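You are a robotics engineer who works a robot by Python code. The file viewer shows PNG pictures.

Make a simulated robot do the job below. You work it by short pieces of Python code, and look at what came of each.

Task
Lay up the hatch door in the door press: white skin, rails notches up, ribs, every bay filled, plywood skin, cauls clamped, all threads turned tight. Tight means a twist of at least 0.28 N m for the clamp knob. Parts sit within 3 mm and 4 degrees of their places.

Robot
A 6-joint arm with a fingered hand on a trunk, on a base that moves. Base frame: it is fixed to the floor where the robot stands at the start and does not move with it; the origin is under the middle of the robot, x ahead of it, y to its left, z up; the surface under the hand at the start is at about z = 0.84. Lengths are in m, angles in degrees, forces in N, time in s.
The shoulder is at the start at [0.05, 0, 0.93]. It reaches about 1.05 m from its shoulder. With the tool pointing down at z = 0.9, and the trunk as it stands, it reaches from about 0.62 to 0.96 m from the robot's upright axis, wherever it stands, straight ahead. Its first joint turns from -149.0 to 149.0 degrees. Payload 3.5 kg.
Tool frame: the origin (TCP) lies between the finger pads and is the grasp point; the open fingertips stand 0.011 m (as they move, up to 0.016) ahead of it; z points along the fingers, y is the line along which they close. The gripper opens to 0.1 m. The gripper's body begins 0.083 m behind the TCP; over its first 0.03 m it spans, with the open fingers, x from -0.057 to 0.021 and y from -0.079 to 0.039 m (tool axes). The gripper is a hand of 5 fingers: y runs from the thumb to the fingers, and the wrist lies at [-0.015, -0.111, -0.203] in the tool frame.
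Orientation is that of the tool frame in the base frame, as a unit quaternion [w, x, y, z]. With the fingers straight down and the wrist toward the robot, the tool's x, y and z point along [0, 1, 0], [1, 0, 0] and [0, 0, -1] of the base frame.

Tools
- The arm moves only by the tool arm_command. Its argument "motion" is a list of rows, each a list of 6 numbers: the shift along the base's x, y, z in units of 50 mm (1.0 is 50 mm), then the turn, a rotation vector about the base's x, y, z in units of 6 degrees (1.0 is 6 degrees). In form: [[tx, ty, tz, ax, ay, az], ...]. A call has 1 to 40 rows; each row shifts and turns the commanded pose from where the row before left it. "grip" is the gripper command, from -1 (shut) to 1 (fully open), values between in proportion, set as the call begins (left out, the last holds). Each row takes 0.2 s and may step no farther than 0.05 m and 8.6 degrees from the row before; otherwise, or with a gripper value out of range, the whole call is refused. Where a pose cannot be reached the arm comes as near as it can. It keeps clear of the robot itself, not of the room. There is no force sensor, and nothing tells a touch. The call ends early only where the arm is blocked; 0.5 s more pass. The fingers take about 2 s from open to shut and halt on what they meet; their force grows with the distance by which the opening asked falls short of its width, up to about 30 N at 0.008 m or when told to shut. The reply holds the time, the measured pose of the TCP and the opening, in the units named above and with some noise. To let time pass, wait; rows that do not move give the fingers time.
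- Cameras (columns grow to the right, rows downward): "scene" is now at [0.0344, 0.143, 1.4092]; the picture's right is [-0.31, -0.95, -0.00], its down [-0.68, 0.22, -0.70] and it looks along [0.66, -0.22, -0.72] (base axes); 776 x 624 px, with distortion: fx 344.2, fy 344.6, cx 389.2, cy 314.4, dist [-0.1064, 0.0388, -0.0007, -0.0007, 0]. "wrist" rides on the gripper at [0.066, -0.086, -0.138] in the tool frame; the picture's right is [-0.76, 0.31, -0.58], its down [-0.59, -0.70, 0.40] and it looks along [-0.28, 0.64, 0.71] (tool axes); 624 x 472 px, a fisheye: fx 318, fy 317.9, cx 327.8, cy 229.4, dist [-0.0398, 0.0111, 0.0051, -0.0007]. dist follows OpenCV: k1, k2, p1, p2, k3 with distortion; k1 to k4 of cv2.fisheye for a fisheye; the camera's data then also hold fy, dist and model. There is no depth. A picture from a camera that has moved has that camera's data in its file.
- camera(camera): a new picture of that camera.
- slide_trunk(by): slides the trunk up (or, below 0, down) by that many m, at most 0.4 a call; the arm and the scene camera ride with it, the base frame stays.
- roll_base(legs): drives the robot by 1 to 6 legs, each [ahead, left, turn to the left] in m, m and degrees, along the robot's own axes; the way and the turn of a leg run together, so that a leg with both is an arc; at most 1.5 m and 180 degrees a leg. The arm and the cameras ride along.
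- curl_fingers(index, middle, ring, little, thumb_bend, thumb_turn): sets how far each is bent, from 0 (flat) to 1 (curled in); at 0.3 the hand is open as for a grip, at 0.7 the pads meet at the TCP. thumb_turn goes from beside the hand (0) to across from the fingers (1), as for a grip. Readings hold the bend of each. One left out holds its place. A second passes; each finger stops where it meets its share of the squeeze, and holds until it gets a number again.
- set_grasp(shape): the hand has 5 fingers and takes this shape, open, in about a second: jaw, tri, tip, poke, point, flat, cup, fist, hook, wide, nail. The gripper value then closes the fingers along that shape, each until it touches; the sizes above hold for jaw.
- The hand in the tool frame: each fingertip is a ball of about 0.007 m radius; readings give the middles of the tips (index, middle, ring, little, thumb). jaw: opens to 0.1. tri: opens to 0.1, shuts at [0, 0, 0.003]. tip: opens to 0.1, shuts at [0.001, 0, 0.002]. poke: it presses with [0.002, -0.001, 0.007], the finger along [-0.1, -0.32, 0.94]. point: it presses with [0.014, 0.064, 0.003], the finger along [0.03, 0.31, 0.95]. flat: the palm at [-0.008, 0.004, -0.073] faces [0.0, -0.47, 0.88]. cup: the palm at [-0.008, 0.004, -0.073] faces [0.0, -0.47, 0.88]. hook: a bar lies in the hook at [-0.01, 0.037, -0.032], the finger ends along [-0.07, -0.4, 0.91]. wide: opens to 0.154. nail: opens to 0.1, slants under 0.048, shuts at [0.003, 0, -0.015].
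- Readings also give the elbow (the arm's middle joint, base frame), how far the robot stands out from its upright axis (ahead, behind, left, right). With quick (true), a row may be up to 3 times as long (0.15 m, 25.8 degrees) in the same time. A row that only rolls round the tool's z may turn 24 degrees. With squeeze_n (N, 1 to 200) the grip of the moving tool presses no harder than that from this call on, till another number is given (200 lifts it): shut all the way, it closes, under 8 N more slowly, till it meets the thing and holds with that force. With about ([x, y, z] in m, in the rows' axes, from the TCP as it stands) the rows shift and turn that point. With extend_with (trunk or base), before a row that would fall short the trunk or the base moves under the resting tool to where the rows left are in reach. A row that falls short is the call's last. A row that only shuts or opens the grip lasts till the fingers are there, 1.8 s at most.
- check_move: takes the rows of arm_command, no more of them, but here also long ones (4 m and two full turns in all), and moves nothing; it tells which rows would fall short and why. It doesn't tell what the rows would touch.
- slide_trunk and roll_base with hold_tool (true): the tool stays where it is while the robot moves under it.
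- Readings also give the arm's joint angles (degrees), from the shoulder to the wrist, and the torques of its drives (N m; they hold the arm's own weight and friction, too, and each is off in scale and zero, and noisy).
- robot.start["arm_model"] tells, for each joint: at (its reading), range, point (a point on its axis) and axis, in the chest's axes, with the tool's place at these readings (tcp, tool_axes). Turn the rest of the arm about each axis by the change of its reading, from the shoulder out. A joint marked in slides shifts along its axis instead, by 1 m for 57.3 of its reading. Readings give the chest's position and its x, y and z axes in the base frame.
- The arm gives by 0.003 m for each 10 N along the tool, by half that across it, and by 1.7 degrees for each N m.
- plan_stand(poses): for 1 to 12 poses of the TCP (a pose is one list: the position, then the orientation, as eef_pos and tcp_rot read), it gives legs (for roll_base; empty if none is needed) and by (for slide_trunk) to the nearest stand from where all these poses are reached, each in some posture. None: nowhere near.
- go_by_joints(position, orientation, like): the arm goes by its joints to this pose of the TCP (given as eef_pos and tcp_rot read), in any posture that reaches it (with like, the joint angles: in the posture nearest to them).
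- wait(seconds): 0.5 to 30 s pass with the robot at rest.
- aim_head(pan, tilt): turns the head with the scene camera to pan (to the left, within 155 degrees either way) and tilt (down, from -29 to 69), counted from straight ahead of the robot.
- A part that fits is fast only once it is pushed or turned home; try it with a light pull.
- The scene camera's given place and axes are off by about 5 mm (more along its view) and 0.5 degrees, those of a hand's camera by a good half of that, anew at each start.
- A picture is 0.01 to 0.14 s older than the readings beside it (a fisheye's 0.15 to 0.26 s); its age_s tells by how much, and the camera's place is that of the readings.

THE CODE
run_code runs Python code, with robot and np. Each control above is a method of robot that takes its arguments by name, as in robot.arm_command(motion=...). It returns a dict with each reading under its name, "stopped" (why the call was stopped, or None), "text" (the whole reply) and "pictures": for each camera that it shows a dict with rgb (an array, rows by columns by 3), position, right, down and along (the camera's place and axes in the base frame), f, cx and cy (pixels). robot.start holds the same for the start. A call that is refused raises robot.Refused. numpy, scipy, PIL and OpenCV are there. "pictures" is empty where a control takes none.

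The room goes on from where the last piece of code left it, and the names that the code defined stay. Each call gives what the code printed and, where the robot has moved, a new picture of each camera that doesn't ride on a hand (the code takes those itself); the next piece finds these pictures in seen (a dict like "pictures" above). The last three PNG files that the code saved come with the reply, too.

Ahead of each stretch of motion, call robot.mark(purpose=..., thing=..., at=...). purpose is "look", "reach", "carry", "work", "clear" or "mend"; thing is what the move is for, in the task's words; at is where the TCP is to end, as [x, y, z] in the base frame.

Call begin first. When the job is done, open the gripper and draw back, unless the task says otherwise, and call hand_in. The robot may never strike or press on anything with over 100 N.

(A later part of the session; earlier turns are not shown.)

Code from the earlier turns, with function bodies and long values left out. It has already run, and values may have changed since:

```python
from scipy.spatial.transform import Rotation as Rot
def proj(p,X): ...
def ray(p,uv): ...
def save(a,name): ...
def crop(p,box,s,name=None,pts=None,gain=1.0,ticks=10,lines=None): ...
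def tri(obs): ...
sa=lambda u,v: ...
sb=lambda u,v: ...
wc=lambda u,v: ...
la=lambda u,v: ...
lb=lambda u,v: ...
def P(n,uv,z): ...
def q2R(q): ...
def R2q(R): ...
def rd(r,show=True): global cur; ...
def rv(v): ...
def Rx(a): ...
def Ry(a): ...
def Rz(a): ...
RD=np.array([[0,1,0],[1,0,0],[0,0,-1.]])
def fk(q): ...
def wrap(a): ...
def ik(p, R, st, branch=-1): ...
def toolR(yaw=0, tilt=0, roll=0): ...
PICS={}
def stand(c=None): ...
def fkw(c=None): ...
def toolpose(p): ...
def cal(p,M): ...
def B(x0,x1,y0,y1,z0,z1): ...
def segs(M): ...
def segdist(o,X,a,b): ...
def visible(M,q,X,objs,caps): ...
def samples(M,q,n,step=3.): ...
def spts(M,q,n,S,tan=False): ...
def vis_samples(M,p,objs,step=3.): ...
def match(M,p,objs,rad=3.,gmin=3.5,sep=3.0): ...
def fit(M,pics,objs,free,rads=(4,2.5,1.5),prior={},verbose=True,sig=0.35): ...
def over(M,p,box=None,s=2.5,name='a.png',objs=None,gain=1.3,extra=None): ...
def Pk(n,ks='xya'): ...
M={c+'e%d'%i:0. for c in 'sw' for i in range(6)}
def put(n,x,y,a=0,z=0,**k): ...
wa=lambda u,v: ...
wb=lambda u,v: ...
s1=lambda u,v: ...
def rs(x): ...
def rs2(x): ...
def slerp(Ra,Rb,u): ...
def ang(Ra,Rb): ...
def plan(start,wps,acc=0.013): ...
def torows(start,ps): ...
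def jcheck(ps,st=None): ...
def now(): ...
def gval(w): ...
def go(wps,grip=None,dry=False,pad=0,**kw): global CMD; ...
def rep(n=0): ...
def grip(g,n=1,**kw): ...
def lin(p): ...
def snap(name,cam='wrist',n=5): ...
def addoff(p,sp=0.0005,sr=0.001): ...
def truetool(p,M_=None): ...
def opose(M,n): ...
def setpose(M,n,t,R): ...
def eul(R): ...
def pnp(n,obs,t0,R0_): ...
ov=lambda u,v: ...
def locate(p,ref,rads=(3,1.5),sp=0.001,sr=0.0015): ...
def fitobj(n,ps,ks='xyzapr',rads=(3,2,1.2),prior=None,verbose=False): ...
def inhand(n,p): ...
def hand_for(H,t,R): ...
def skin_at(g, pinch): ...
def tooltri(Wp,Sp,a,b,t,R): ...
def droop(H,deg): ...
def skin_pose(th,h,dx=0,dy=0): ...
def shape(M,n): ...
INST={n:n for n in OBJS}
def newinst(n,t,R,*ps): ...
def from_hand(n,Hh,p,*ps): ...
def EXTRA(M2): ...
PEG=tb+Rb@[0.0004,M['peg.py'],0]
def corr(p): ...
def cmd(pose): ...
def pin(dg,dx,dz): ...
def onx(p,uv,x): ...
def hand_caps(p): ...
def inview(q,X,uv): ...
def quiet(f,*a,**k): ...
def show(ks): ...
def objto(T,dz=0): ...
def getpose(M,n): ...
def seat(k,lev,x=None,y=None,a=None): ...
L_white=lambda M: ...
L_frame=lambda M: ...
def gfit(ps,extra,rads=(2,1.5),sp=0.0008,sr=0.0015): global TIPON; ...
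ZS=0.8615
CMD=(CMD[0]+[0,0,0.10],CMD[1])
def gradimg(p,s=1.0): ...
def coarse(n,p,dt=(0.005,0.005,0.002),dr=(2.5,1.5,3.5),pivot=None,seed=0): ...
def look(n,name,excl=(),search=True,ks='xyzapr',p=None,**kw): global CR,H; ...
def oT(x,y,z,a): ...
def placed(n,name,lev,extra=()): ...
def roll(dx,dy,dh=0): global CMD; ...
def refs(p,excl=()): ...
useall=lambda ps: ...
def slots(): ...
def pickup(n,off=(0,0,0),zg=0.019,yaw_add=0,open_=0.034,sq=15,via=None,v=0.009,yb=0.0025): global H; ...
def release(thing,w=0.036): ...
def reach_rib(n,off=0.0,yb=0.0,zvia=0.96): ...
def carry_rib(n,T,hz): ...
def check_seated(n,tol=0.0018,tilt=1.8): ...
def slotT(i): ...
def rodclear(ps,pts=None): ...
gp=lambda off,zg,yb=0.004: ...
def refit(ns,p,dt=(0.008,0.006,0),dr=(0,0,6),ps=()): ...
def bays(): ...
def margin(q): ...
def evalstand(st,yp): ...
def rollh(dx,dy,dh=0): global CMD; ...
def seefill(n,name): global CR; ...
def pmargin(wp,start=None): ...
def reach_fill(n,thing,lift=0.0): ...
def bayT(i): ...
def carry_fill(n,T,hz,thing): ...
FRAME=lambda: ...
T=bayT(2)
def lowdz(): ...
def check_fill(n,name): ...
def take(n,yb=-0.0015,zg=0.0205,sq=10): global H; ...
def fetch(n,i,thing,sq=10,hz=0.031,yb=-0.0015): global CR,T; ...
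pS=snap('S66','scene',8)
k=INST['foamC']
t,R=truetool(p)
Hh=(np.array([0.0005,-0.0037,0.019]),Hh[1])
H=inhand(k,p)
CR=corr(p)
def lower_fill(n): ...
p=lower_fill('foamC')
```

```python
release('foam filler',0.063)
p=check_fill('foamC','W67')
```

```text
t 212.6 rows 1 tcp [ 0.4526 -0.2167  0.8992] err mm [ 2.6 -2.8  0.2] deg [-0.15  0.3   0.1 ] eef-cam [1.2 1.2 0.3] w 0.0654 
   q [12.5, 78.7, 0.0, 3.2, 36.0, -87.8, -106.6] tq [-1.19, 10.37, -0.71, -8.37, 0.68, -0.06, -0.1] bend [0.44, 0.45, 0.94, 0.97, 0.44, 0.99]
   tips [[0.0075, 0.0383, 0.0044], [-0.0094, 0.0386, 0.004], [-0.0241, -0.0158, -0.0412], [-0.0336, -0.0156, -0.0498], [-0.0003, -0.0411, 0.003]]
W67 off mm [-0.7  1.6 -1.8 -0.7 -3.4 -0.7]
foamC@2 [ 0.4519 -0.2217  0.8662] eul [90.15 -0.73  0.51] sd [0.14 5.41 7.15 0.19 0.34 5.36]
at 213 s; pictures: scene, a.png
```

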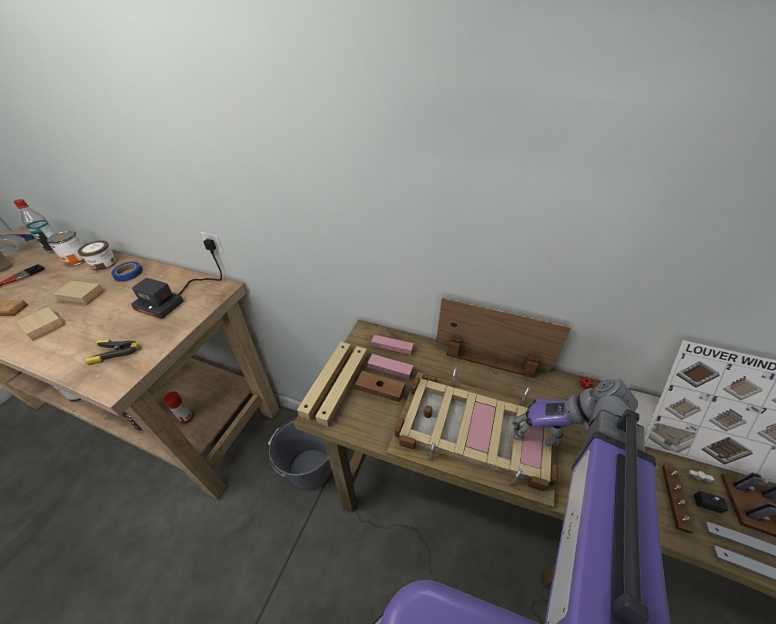

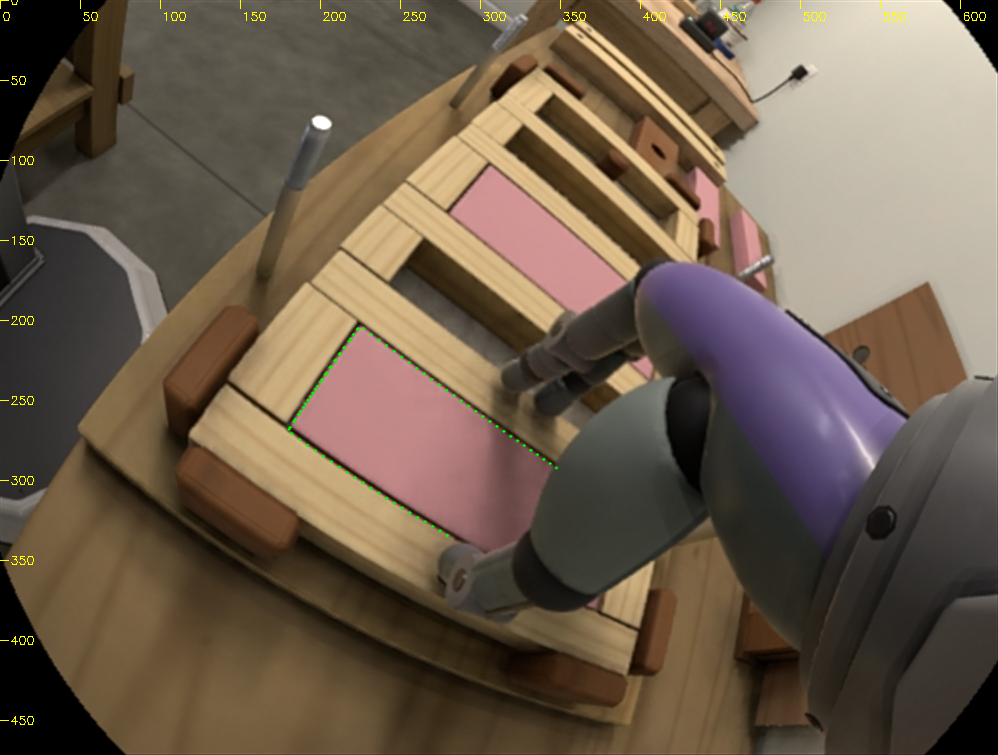

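```python
def setbay(n,i):
    k=INST[n]; M[k+'.x'],M[k+'.y']=[float(v) for v in bays()[i][0][:2]]; M[k+'.a']=90.
setbay('foamC',4); setbay('foamD',2)
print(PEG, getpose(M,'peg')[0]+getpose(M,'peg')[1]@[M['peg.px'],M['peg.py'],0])
fetch('lock',0,'lock block',sq=14,hz=0.039,yb=0.001)
print(cur['fingertips'])
```

```text
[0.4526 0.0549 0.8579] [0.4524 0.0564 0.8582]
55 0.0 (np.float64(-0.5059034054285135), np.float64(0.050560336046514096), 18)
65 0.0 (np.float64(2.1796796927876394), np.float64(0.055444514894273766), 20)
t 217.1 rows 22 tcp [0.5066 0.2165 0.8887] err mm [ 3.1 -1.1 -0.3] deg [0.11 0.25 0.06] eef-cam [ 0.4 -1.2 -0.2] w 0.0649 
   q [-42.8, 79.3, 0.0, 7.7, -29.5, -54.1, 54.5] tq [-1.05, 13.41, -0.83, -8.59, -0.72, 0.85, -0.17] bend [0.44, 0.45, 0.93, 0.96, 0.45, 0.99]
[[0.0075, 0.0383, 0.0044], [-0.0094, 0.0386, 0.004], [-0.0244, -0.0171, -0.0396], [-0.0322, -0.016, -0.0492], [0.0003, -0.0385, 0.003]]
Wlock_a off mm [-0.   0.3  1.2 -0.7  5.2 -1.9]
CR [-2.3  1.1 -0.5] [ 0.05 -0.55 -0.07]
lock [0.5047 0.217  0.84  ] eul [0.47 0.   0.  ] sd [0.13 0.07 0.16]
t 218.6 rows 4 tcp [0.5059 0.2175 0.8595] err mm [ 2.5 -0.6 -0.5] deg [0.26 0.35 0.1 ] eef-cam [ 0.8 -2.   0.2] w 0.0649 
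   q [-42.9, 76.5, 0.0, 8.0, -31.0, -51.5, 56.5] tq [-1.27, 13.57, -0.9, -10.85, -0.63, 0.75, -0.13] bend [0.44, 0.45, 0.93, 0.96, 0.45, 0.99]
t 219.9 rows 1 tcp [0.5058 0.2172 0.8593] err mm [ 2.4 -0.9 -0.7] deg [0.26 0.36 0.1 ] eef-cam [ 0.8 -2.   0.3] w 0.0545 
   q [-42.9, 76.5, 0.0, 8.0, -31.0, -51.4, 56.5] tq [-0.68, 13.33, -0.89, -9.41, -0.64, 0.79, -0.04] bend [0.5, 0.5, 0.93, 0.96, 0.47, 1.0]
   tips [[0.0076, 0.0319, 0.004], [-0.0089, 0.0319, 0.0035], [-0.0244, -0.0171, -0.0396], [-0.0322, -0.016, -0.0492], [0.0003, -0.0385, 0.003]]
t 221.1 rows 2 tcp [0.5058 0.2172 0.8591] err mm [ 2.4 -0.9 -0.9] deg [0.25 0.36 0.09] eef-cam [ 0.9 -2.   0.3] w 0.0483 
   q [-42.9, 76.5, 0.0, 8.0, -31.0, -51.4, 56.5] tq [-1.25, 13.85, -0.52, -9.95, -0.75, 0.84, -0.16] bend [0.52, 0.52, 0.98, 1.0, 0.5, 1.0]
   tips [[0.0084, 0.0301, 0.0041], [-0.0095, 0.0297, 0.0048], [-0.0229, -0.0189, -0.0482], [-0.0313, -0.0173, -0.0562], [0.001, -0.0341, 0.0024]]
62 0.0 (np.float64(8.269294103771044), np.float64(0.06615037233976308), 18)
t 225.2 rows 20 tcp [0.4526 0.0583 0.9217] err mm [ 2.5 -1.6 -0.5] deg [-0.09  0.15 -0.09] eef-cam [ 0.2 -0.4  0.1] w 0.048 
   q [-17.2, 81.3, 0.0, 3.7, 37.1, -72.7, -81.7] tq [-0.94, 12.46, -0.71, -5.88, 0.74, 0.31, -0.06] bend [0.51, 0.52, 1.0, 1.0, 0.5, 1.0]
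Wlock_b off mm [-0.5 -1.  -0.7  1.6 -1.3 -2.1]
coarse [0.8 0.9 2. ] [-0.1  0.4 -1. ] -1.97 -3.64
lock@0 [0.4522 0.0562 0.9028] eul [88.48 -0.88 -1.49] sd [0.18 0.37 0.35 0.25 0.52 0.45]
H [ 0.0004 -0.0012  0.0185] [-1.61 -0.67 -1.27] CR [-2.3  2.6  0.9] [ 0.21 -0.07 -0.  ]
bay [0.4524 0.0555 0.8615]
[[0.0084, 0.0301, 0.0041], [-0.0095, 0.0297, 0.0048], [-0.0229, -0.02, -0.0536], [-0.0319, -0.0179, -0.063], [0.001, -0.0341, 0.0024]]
at 225 s; pictures: scene, b.png, a.png
```

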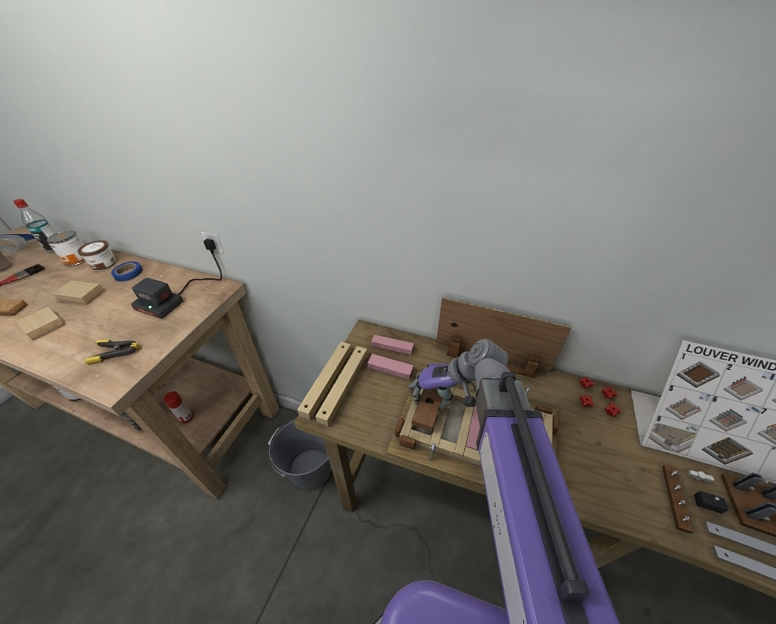

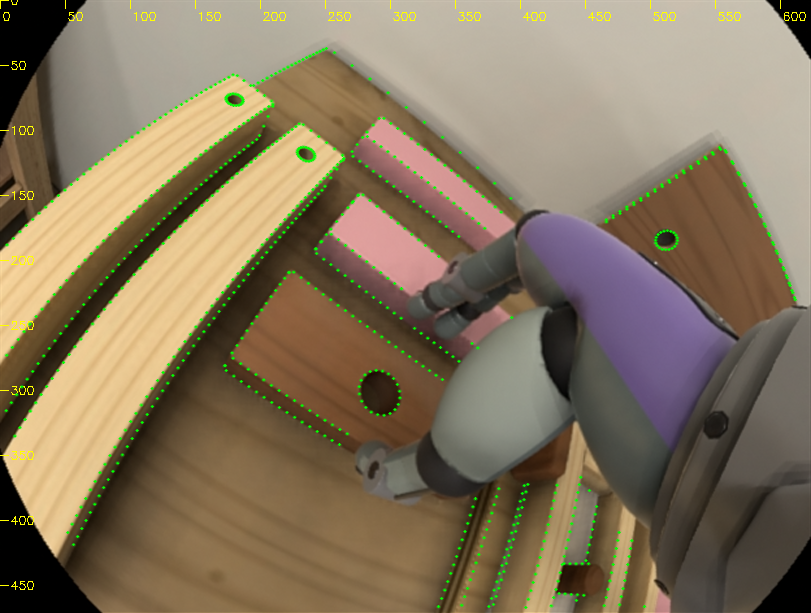

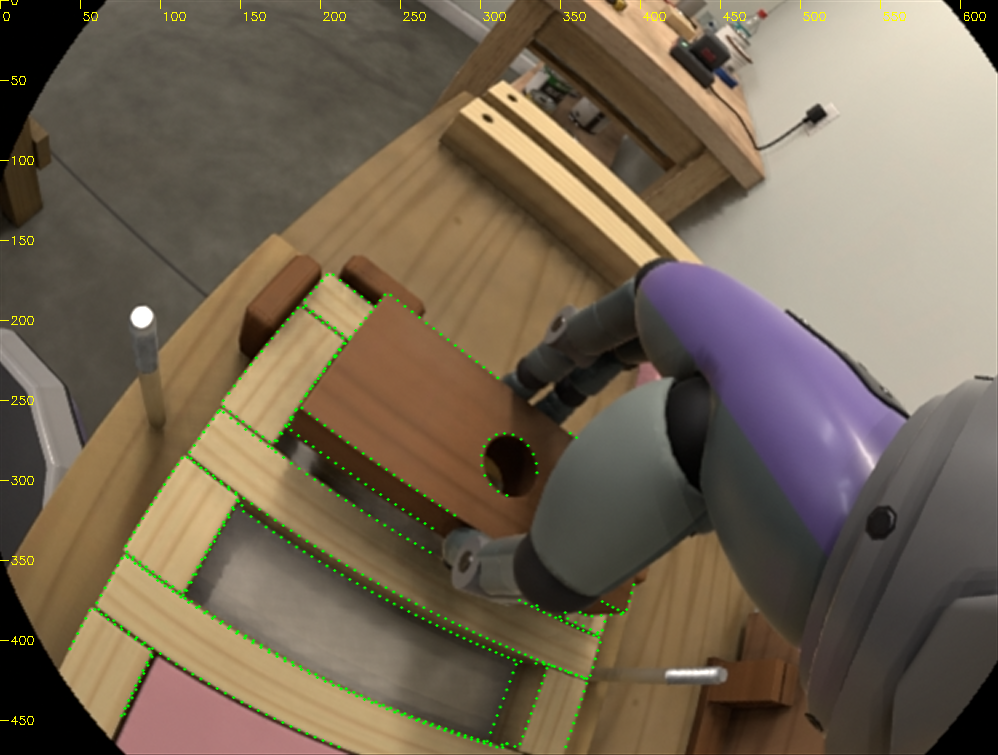

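```python
cand=[k for k,v in globals().items() if isinstance(v,dict) and 'W63' in v]; print(cand)
PP=globals()[cand[0]]
pics=[PP[n] for n in ['W43','W44','W46','W47','W50','W53','W57','W60','W63','W64','W65','WfoamC_a','Wlock_a','S60'] if n in PP]
M2=dict(M); sd=fit(M2,pics,['peg'],['peg.px','peg.py','peg.R','peg.H'],rads=(3,2,1.2),prior={},verbose=False); print(sd,[M2[k] for k in sd])
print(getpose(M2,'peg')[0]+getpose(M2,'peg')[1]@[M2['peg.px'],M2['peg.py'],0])
tb,Rb_=getpose(M2,'peg'); c=tb+Rb_@[M2['peg.px'],M2['peg.py'],0]
ring=[c+[M2['peg.R']*np.cos(a),M2['peg.R']*np.sin(a),M2['peg.H']] for a in np.linspace(0,2*np.pi,24)]
ims=[]
for n in ['W44','W60','W63','W65','Wlock_a','S60']:
    q=cal(PP[n],M); u=proj(q,np.array([c+[0,0,0.025]]))[0]; r=28 if n[0]=='W' else 12
    ims.append(crop(q,(u[0]-r,u[1]-r,u[0]+r,u[1]+r),320/(2*r),pts=ring,gain=1.6,ticks=0)[:319,:319])
save(np.vstack([np.hstack(ims[:3]),np.hstack(ims[3:])]),'c.png')
```

```text
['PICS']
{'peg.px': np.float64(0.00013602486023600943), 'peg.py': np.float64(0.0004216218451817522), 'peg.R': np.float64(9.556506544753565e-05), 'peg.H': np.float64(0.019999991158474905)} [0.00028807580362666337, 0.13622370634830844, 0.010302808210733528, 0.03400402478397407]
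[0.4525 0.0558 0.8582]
at 225 s; pictures: c.png
```

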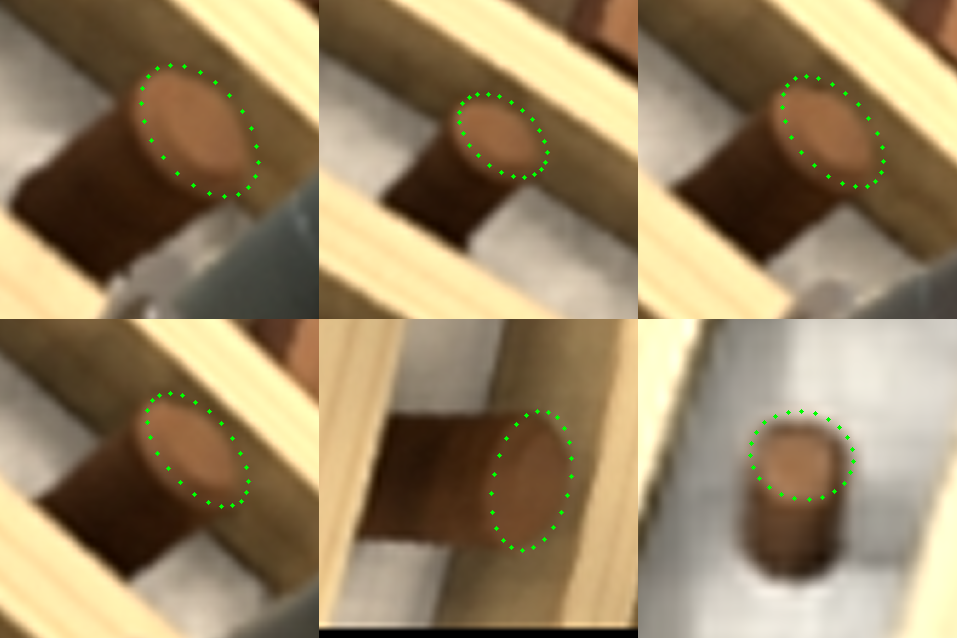

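```python
M['peg.py']=0.1361; M['peg.px']=0.0003
H=(np.array([0.0004,-0.0015,0.0183]),H[1]); T=(np.array([0.4524,0.0555,ZS]),Rz(90))
go([objto(T,.034)+(0.004,0.001),objto(T,.029)+(0.003,0.001),objto(T,.022)+(0.004,0.001),objto(T,lowdz())+(0.005,)],pad=2)
p=look('lock','W68',dr=(3,3,3)); over(M,p,None,1.6,'a.png',[INST['lock']])
```

```text
t 227.3 rows 10 tcp [0.4536 0.0573 0.8998] err mm [ 2.7 -2.5  1.5] deg [-0.3  -0.03 -0.25] eef-cam [ 0.7  1.1 -0.5] w 0.0479 
   q [-17.3, 79.2, 0.0, 4.4, 36.7, -73.1, -83.1] tq [-0.95, 11.86, -0.62, -7.85, 0.64, 0.32, -0.14] bend [0.51, 0.52, 1.0, 1.0, 0.5, 1.0]
W68 off mm [ 0.  -0.1 -1.8  0.2  0.2  0.2]
coarse [-0.2 -0.3  0.1] [2.7 0.9 0.7] -4.06 -4.42
lock@1 [0.4524 0.0546 0.8808] eul [91.02  1.67  2.65] sd [0.09 0.19 0.2  0.13 0.23 0.21]
H [ 0.0009 -0.0024  0.0172] [-0.6   0.73  1.46] CR [-2.7  2.5  0.4] [0.24 0.02 0.29]
at 227 s; pictures: scene, a.png
```

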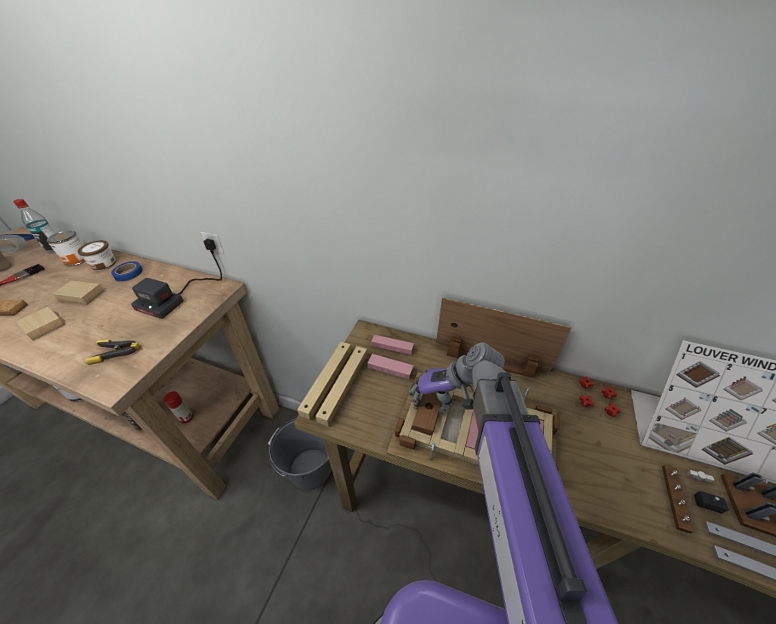

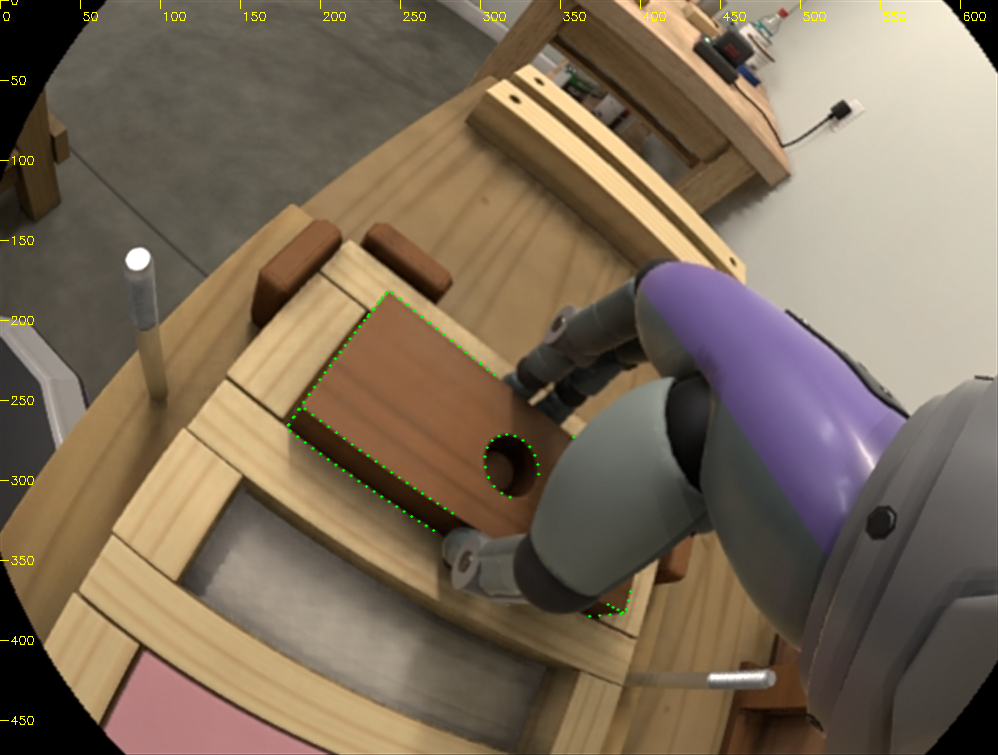

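```python
c=np.array([0.4524,0.0555,0.89]); Q=Rz(-1.4)
go([(c+Q@(CMD[0]-c)+[0,0.0009,0.0],Q@CMD[1],0.002)],pad=2)
p=look('lock','W69',dr=(3,3,3)); over(M,p,None,1.6,'a.png',[INST['lock']])
```

```text
t 228.6 rows 6 tcp [0.4525 0.0592 0.8984] err mm [ 1.5 -1.6  0.1] deg [-0.28  0.15  0.22] eef-cam [ 2.1 -0.7 -0.3] w 0.0476 
   q [-17.4, 79.2, 0.0, 4.4, 36.6, -72.5, -82.1] tq [-1.23, 11.89, -0.76, -5.94, 0.96, 0.64, -0.13] bend [0.52, 0.52, 1.0, 1.0, 0.5, 1.0]
W69 off mm [ 0.2 -1.2 -0.6  0.3 -1.7 -1.2]
coarse [-1.   1.1  0.8] [-0.4  0.9 -0.1] -3.88 -4.42
lock@2 [0.45   0.0533 0.883 ] eul [90.64  3.49  3.05] sd [0.12 0.22 0.25 0.17 0.28 0.25]
H [ 0.0027 -0.0044  0.015 ] [-0.01  2.6   1.78] CR [-2.1  2.8  0.3] [-0.15 -0.06  0.26]
at 229 s; pictures: scene, a.png
```

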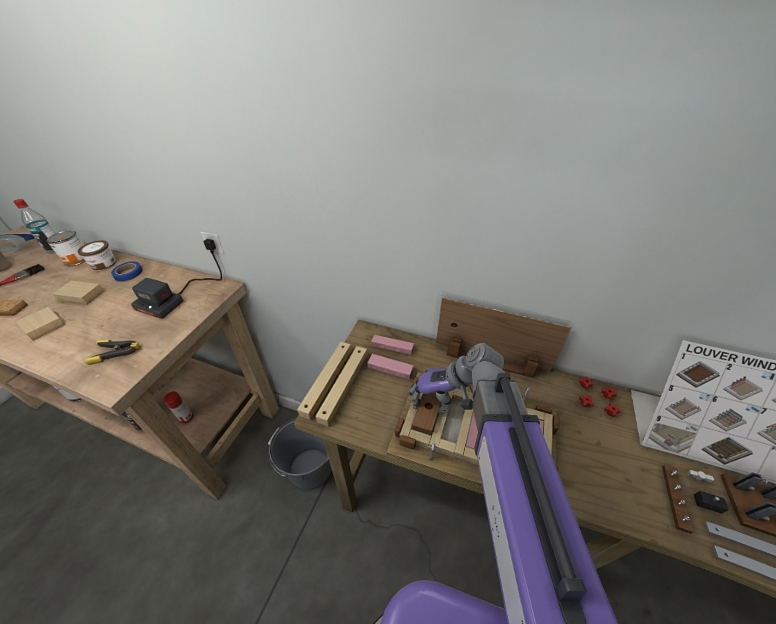

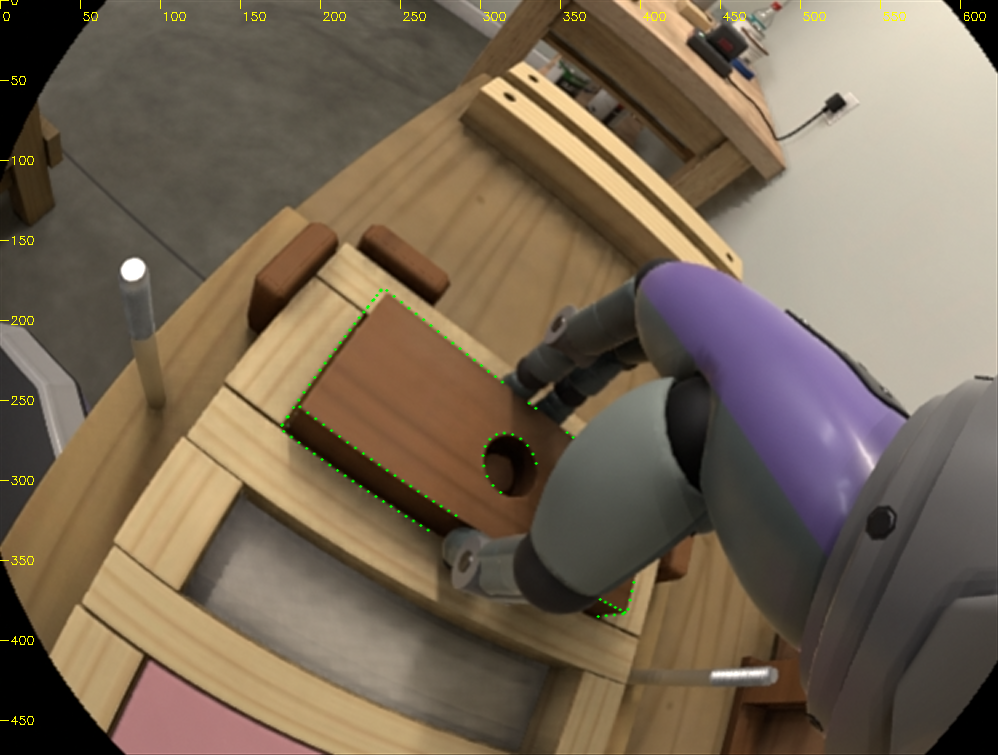

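```python
H=(np.array([0.0004,-0.0012,0.0185]),RD@Rot.from_euler('ZYX',[-1.61,-0.67,-1.27],degrees=True).as_matrix())
print(eul(RD@H[1]))
ims=[]
for n in ['Wlock_b','W68','W69']:
    q=PICS[n]; t,R=truetool(q); to=t+R@H[0]; Ro=R@H[1]; print(n,to,eul(Ro))
    W,L,Hh_=M['lock.W']/2,M['foam.L']/2,M['foam.H']
    C=[to+Ro@[x,y,z] for x,y,z in [(-W,L,Hh_),(W,L,Hh_),(W,-L,Hh_),(-W,-L,Hh_)]]
    pts=np.vstack([np.linspace(C[i],C[(i+1)%4],14) for i in range(4)]+[[to+Ro@[M['lock.R']*np.cos(a),M['lock.R']*np.sin(a),Hh_] for a in np.linspace(0,6.28,16)]])
    ims.append(crop(cal(q,M),(160,170,410,400),2.6,pts=pts,gain=1.5,ticks=0))
save(np.hstack(ims),'c.png')
```

```text
[-1.61 -0.67 -1.27]
Wlock_b [0.4522 0.0562 0.9028] [88.49 -0.88 -1.49]
W68 [0.4528 0.0558 0.8795] [89.98  0.29 -0.09]
W69 [0.4523 0.0564 0.8795] [88.97  0.26 -0.02]
at 229 s; pictures: c.png
```

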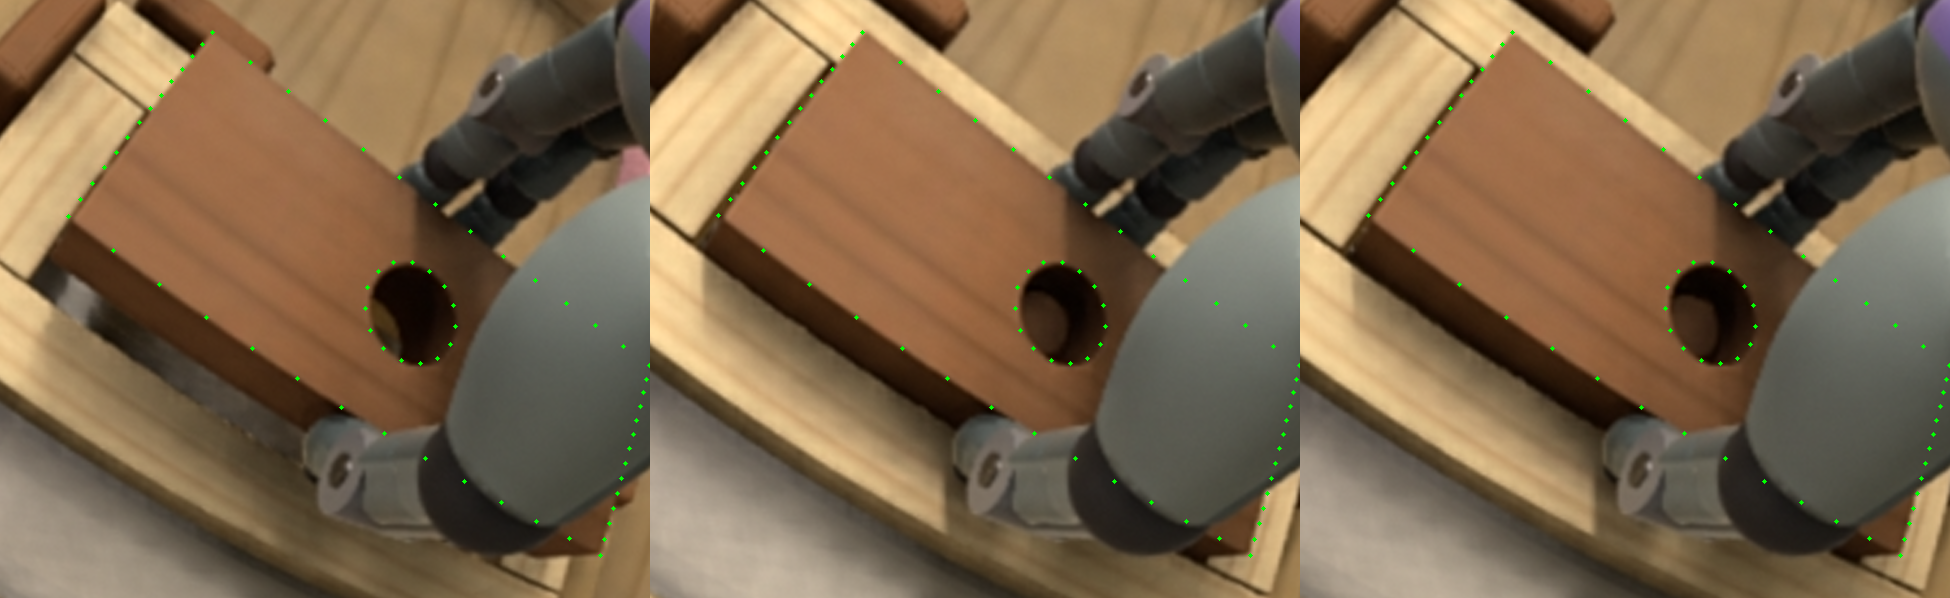

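```python
release('lock block',0.061)
p=check_fill('lock','W70')
```

```text
t 230.2 rows 1 tcp [0.4529 0.0591 0.8973] err mm [ 1.9 -1.6 -1. ] deg [-0.08 -0.01  0.17] eef-cam [ 1.7 -0.7  0.3] w 0.0628 
   q [-17.4, 79.2, 0.0, 4.4, 36.7, -72.4, -82.2] tq [-0.63, 11.83, -0.11, -6.88, 0.6, 0.2, -0.17] bend [0.46, 0.43, 0.95, 0.97, 0.45, 1.0]
   tips [[0.0091, 0.0374, 0.0041], [-0.0086, 0.0415, 0.0039], [-0.0244, -0.0182, -0.043], [-0.0326, -0.0163, -0.0516], [-0.0002, -0.039, 0.0026]]
W70 off mm [ 0.3 -0.6  0.3 -2.4 -0.2 -0.7]
lock@3 [0.4502 0.051  0.8678] eul [90.07  1.81 -0.06] sd [0.14 0.33 0.34 0.18 0.44 0.41]
at 230 s; pictures: scene, a.png
```

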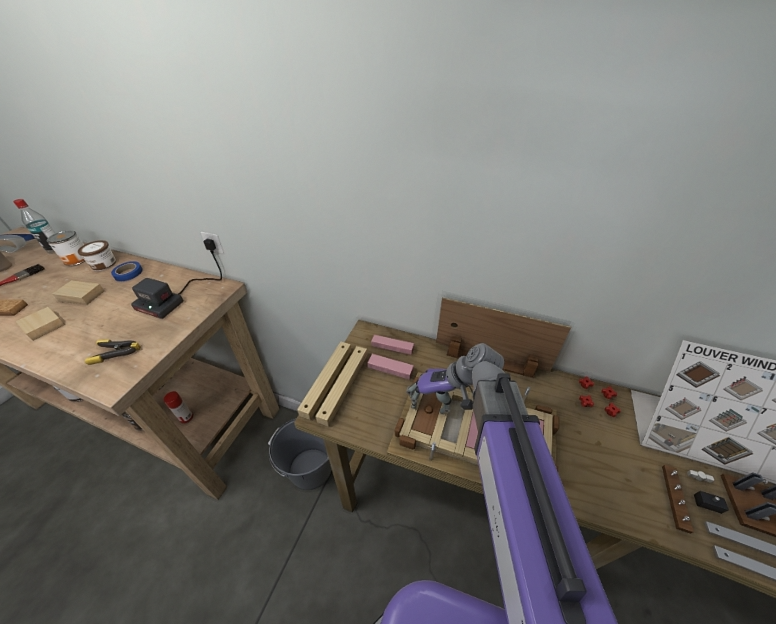

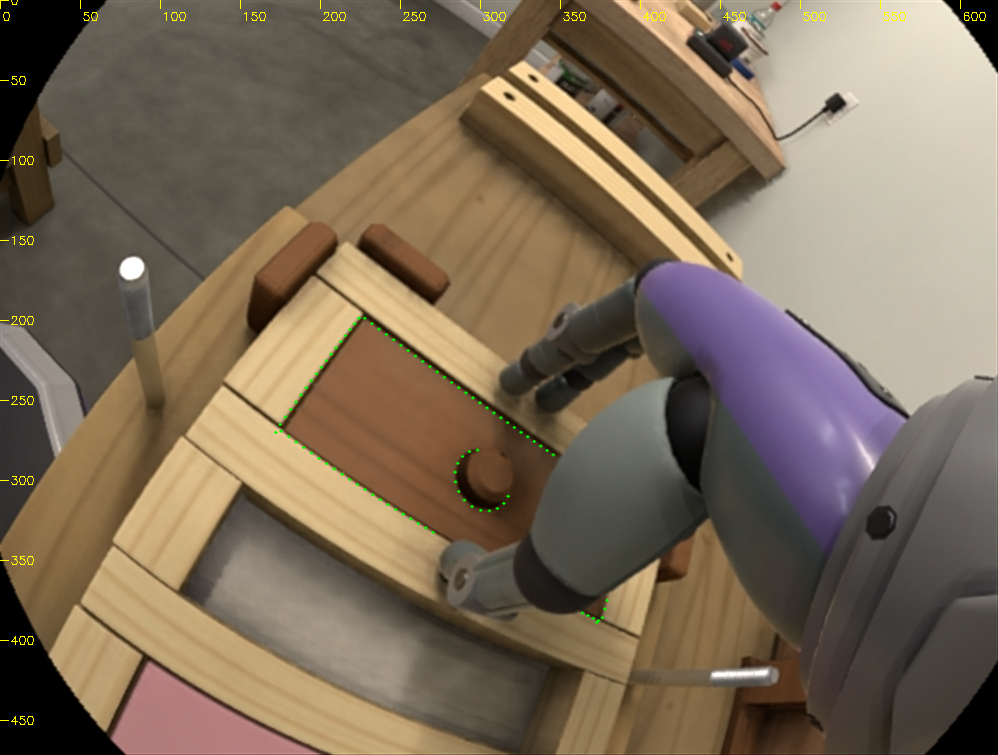

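```python
setbay('lock',0)
def take(n,yb=-0.0015,zg=0.0205,sq=10):
    global H
    t,R=getpose(M,INST[n]); Rt=toolR(eul(R)[0],0); g=t+[0,0,zg]+Rt@[0,yb,0]
    go([cmd((g,Rt))+(0.01,)])
    grip(-1,squeeze_n=sq)
    H=(Rt.T@(t-g),Rt.T@R); H[0][1]=-0.0025
fetch('foamB',1,'foam filler',sq=10,yb=0.002)
print(cur['fingertips'])
```

```text
55 0.0 (np.float64(15.641987031060548), np.float64(0.05954292022026256), 16)
t 233.9 rows 18 tcp [0.5859 0.2127 0.8887] err mm [ 2.5 -1.9 -0.3] deg [-0.05  0.56 -0.22] eef-cam [ 0.7 -0.3  0.7] w 0.0509 
   q [-38.0, 80.3, 0.0, 11.1, -27.1, -53.4, 49.4] tq [-1.12, 15.37, -0.54, -7.61, -0.59, 0.92, -0.1] bend [0.5, 0.5, 0.94, 0.96, 0.5, 1.0]
[[0.0087, 0.0319, 0.0041], [-0.0091, 0.0323, 0.0036], [-0.0244, -0.0173, -0.0408], [-0.0323, -0.0158, -0.0491], [-0.0003, -0.0321, 0.0018]]
WfoamB_a off mm [ 0.1  1.  -0.6 -2.8  0.6  3.9]
CR [-2.7  1.   0.7] [-0.01 -0.59  0.21]
foamB [0.5848 0.2139 0.84  ] eul [0. 0. 0.] sd [0.08 0.08 0.11]
t 235.2 rows 3 tcp [0.5871 0.2136 0.8599] err mm [ 3.  -1.2 -1.3] deg [ 0.06  0.29 -0.21] eef-cam [-0.6 -0.6  0.9] w 0.0509 
   q [-38.1, 77.8, 0.0, 11.3, -28.8, -50.5, 51.6] tq [-1.3, 14.55, -0.92, -9.86, -0.68, 0.86, -0.06] bend [0.5, 0.5, 0.94, 0.96, 0.5, 1.0]
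t 236.3 rows 1 tcp [0.5871 0.2138 0.8599] err mm [ 3.  -1.  -1.3] deg [ 0.07  0.32 -0.22] eef-cam [-0.5 -0.6  0.9] w 0.037 
   q [-38.1, 77.8, 0.0, 11.3, -28.7, -50.5, 51.6] tq [-0.87, 14.77, -0.93, -8.34, -0.76, 0.98, 0.04] bend [0.56, 0.56, 0.95, 0.97, 0.53, 1.0]
   tips [[0.0085, 0.0246, 0.0041], [-0.0093, 0.0235, 0.0032], [-0.0238, -0.0166, -0.0433], [-0.0327, -0.0162, -0.0507], [-0.0006, -0.0283, 0.0023]]
62 0.0 (np.float64(4.857217837725347), np.float64(0.06635821544703294), 16)
t 240.1 rows 18 tcp [ 0.4521 -0.0133  0.9131] err mm [ 2.  -1.9 -1.1] deg [-0.33  0.33 -0.13] eef-cam [1.5 0.  0.1] w 0.0329 
   q [-9.7, 80.2, 0.0, 2.9, 37.4, -76.4, -88.3] tq [-1.21, 11.78, -0.66, -6.67, 0.65, 0.03, -0.03] bend [0.57, 0.57, 1.0, 1.0, 0.55, 1.0]
WfoamB_b off mm [ 0.1 -1.5 -1.5  8.7 -4.  -2.1]
coarse [ 0.1 -0.6  1.2] [0.4 1.6 0.5] -3.82 -4.05
foamB@0 [ 0.4531 -0.0173  0.8942] eul [91.09  1.73  1.04] sd [0.12 0.31 0.37 0.2  0.4  0.39]
H [-0.0002 -0.0037  0.0183] [1.04 2.09 1.24] CR [-2.8  2.3  1.6] [ 0.25 -0.1  -0.16]
bay [ 0.4523 -0.0159  0.8615]
[[0.0077, 0.0225, 0.004], [-0.009, 0.0229, 0.0041], [-0.0231, -0.0189, -0.0555], [-0.0324, -0.0163, -0.0625], [0.0, -0.0282, 0.0037]]
at 240 s; pictures: scene, b.png, a.png
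```

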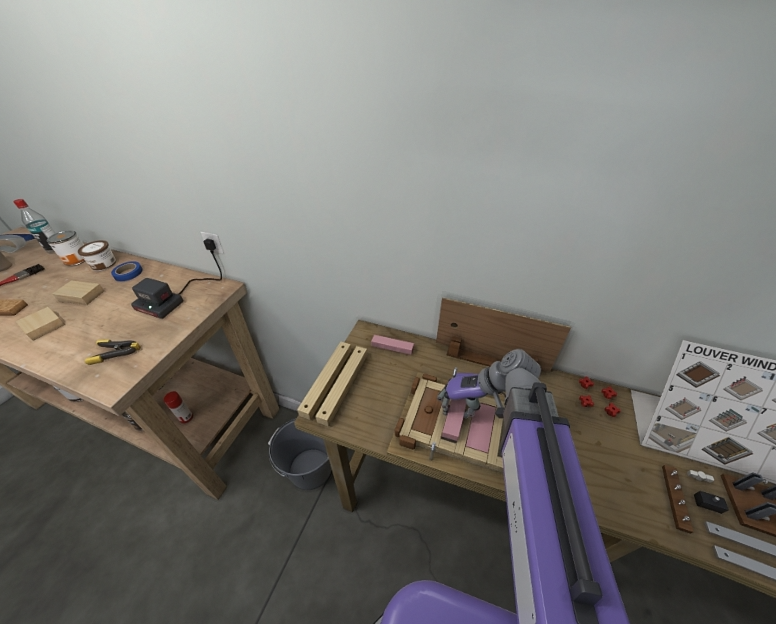

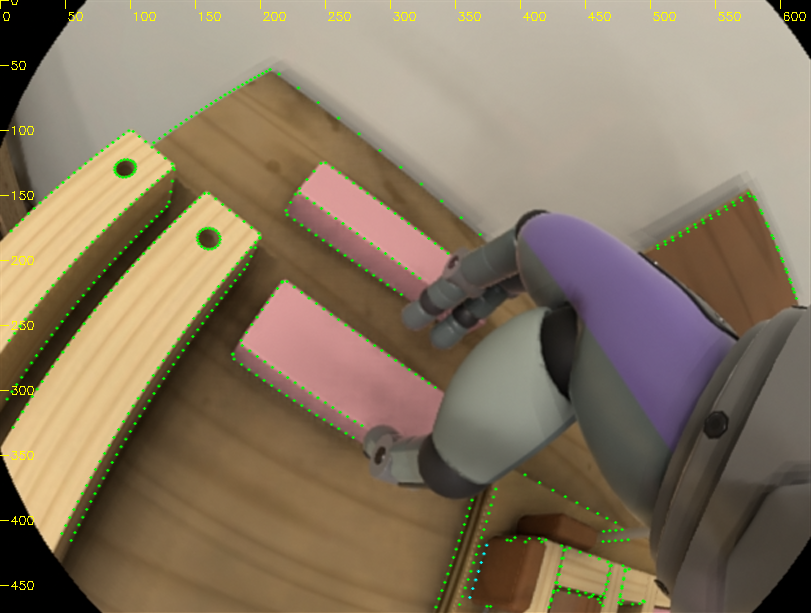

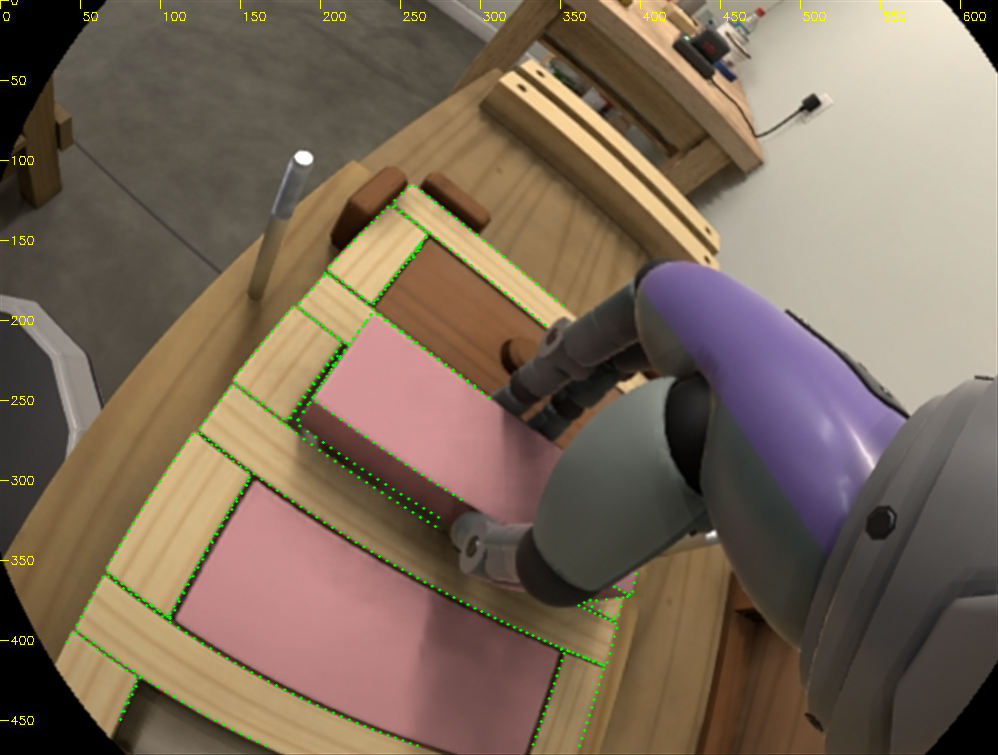

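```python
H=(np.array([-0.0001,-0.0031,0.0189]),RD@Rot.from_euler('ZYX',[0.9,1.2,0.8],degrees=True).as_matrix())
p=lower_fill('foamB')
```

```text
dz 0.0163
t 241.6 rows 7 tcp [ 0.4501 -0.0132  0.8988] err mm [ 1.  -2.3  0.5] deg [-0.54  0.32  0.15] eef-cam [ 1.6 -1.3 -0.1] w 0.0338 
   q [-9.6, 78.3, 0.0, 2.8, 38.5, -74.2, -89.6] tq [-0.79, 11.02, -0.7, -8.67, 0.45, 0.27, -0.11] bend [0.57, 0.57, 1.0, 1.0, 0.55, 1.0]
WfoamB_c off mm [ 1.  -0.5 -1.6  2.1  1.  -3. ]
expected [ 0.4515 -0.0165  0.8784] [90.23  0.58  0.28]
at 242 s; pictures: scene, a.png
```

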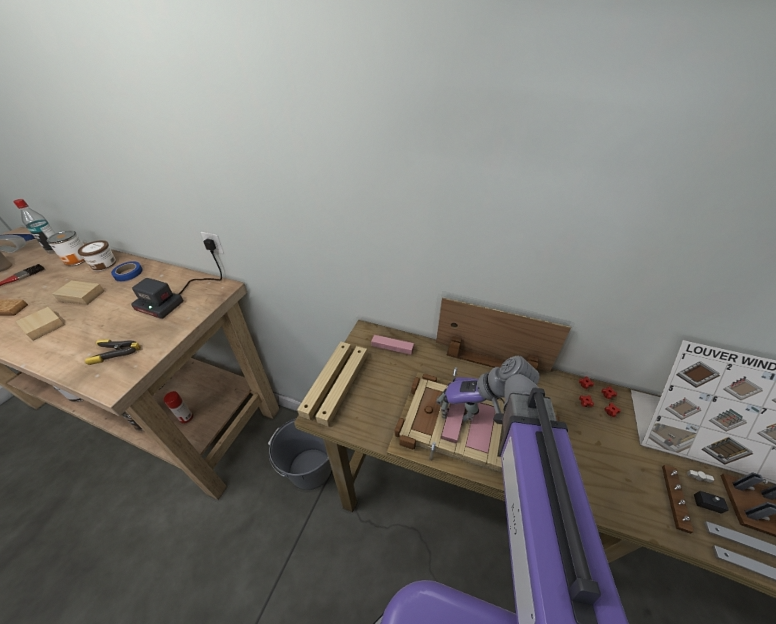

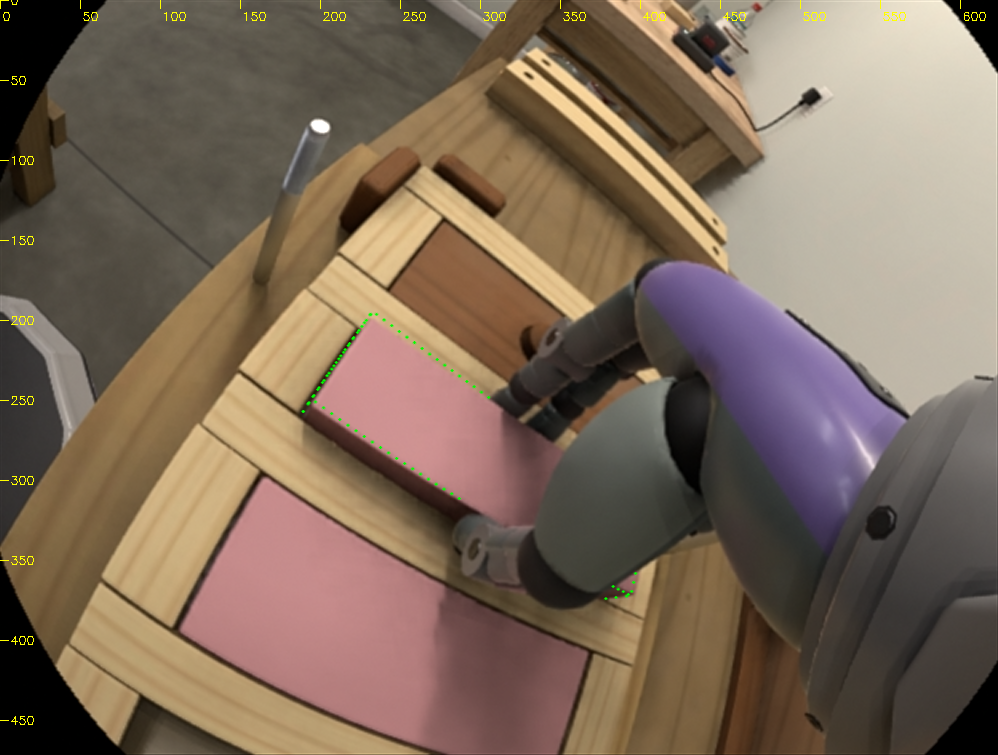

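```python
pS=snap('S71','scene',8); locate(pS,refs(pS,('foamB',)),sp=0.003,sr=0.003)
a,b=PICS['WfoamB_b'],PICS['WfoamB_c']
save(np.hstack([np.vstack([crop(q,(175,180,275,280),4.5,gain=1.4),crop(q,(340,320,440,420),4.5,gain=1.6)]) for q in (a,b)]),'c.png')
crop(pS,(425,385,490,460),12,'b.png',gain=1.2);
```

```text
S71 off mm [ 3.  -1.5  1.3  0.4  1.9  2.1]
at 242 s; pictures: c.png, b.png
```

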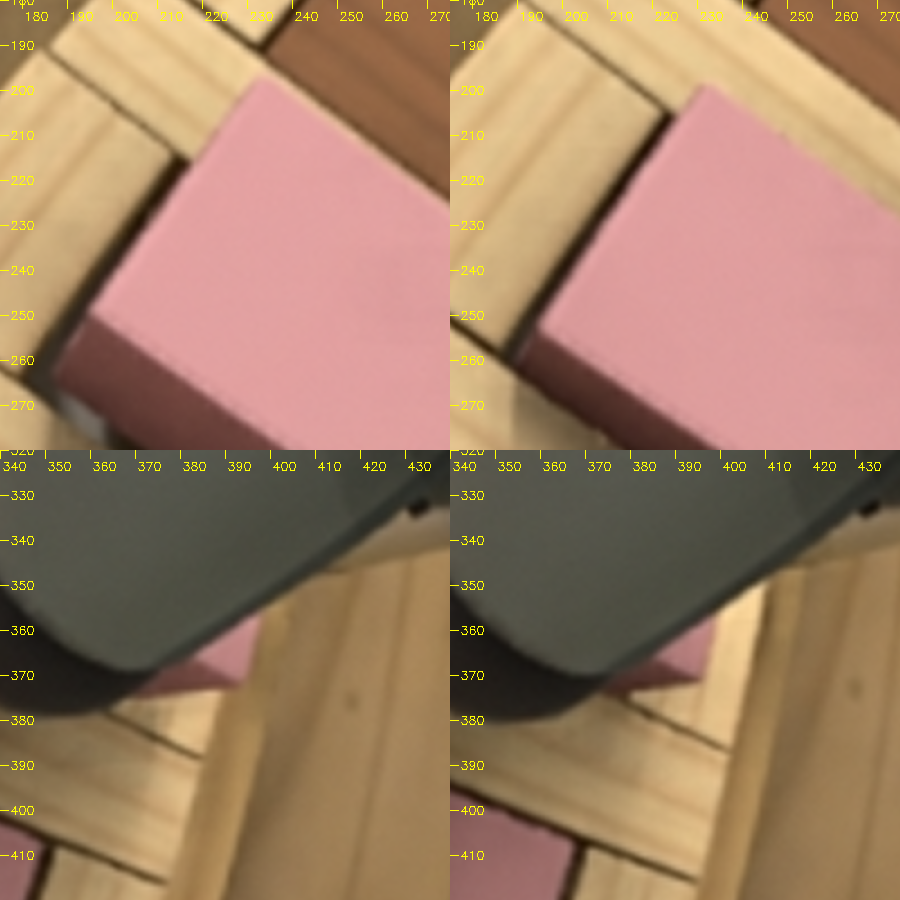

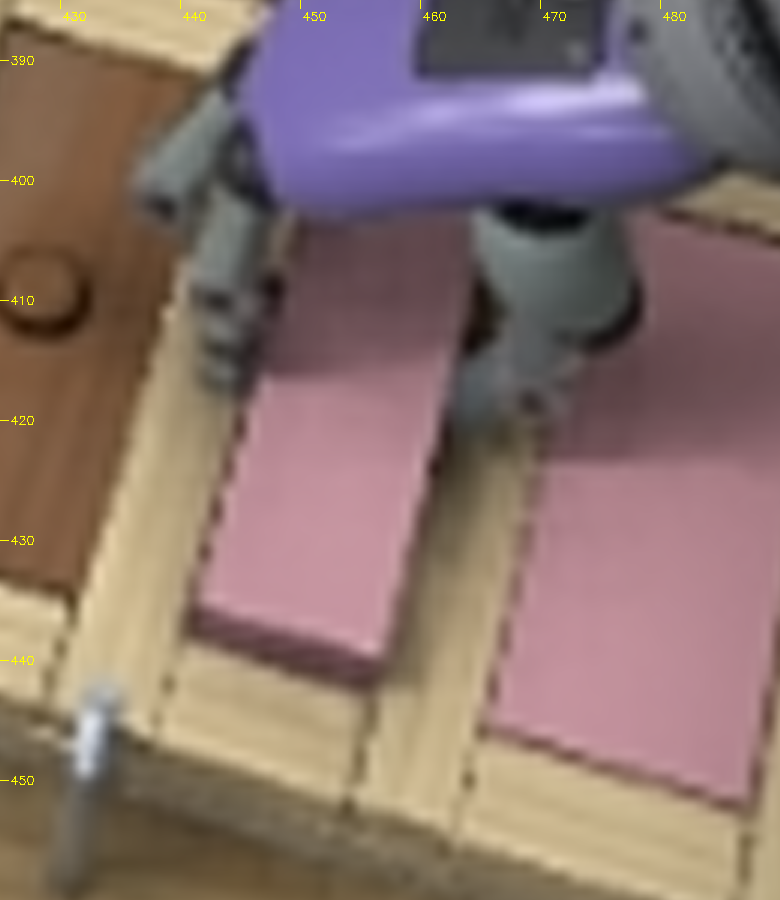

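```python
k=INST['foamB']; t0,R0=getpose(M,k)
fitobj(k,[b,pS],'xyzapr',rads=(3,2,1.2)); over(M,b,(160,170,420,400),3.8,'a.png',[k])
t,R=getpose(M,k); print([ (t+R@[x*M['foamB.W']/2,y*M['foam.L']/2,0]).round(4) for x in(-1,1) for y in (-1,1)])
```

```text
foamB@1 [ 0.4533 -0.0158  0.8775] eul [90.3  -0.24 -2.  ] sd [0.2  0.45 0.4  0.25 0.48 0.57]
[array([ 0.5218, -0.0353,  0.8798]), array([ 0.3849, -0.0359,  0.8751]), array([0.5216, 0.0044, 0.88  ]), array([0.3847, 0.0038, 0.8752])]
at 242 s; pictures: a.png
```

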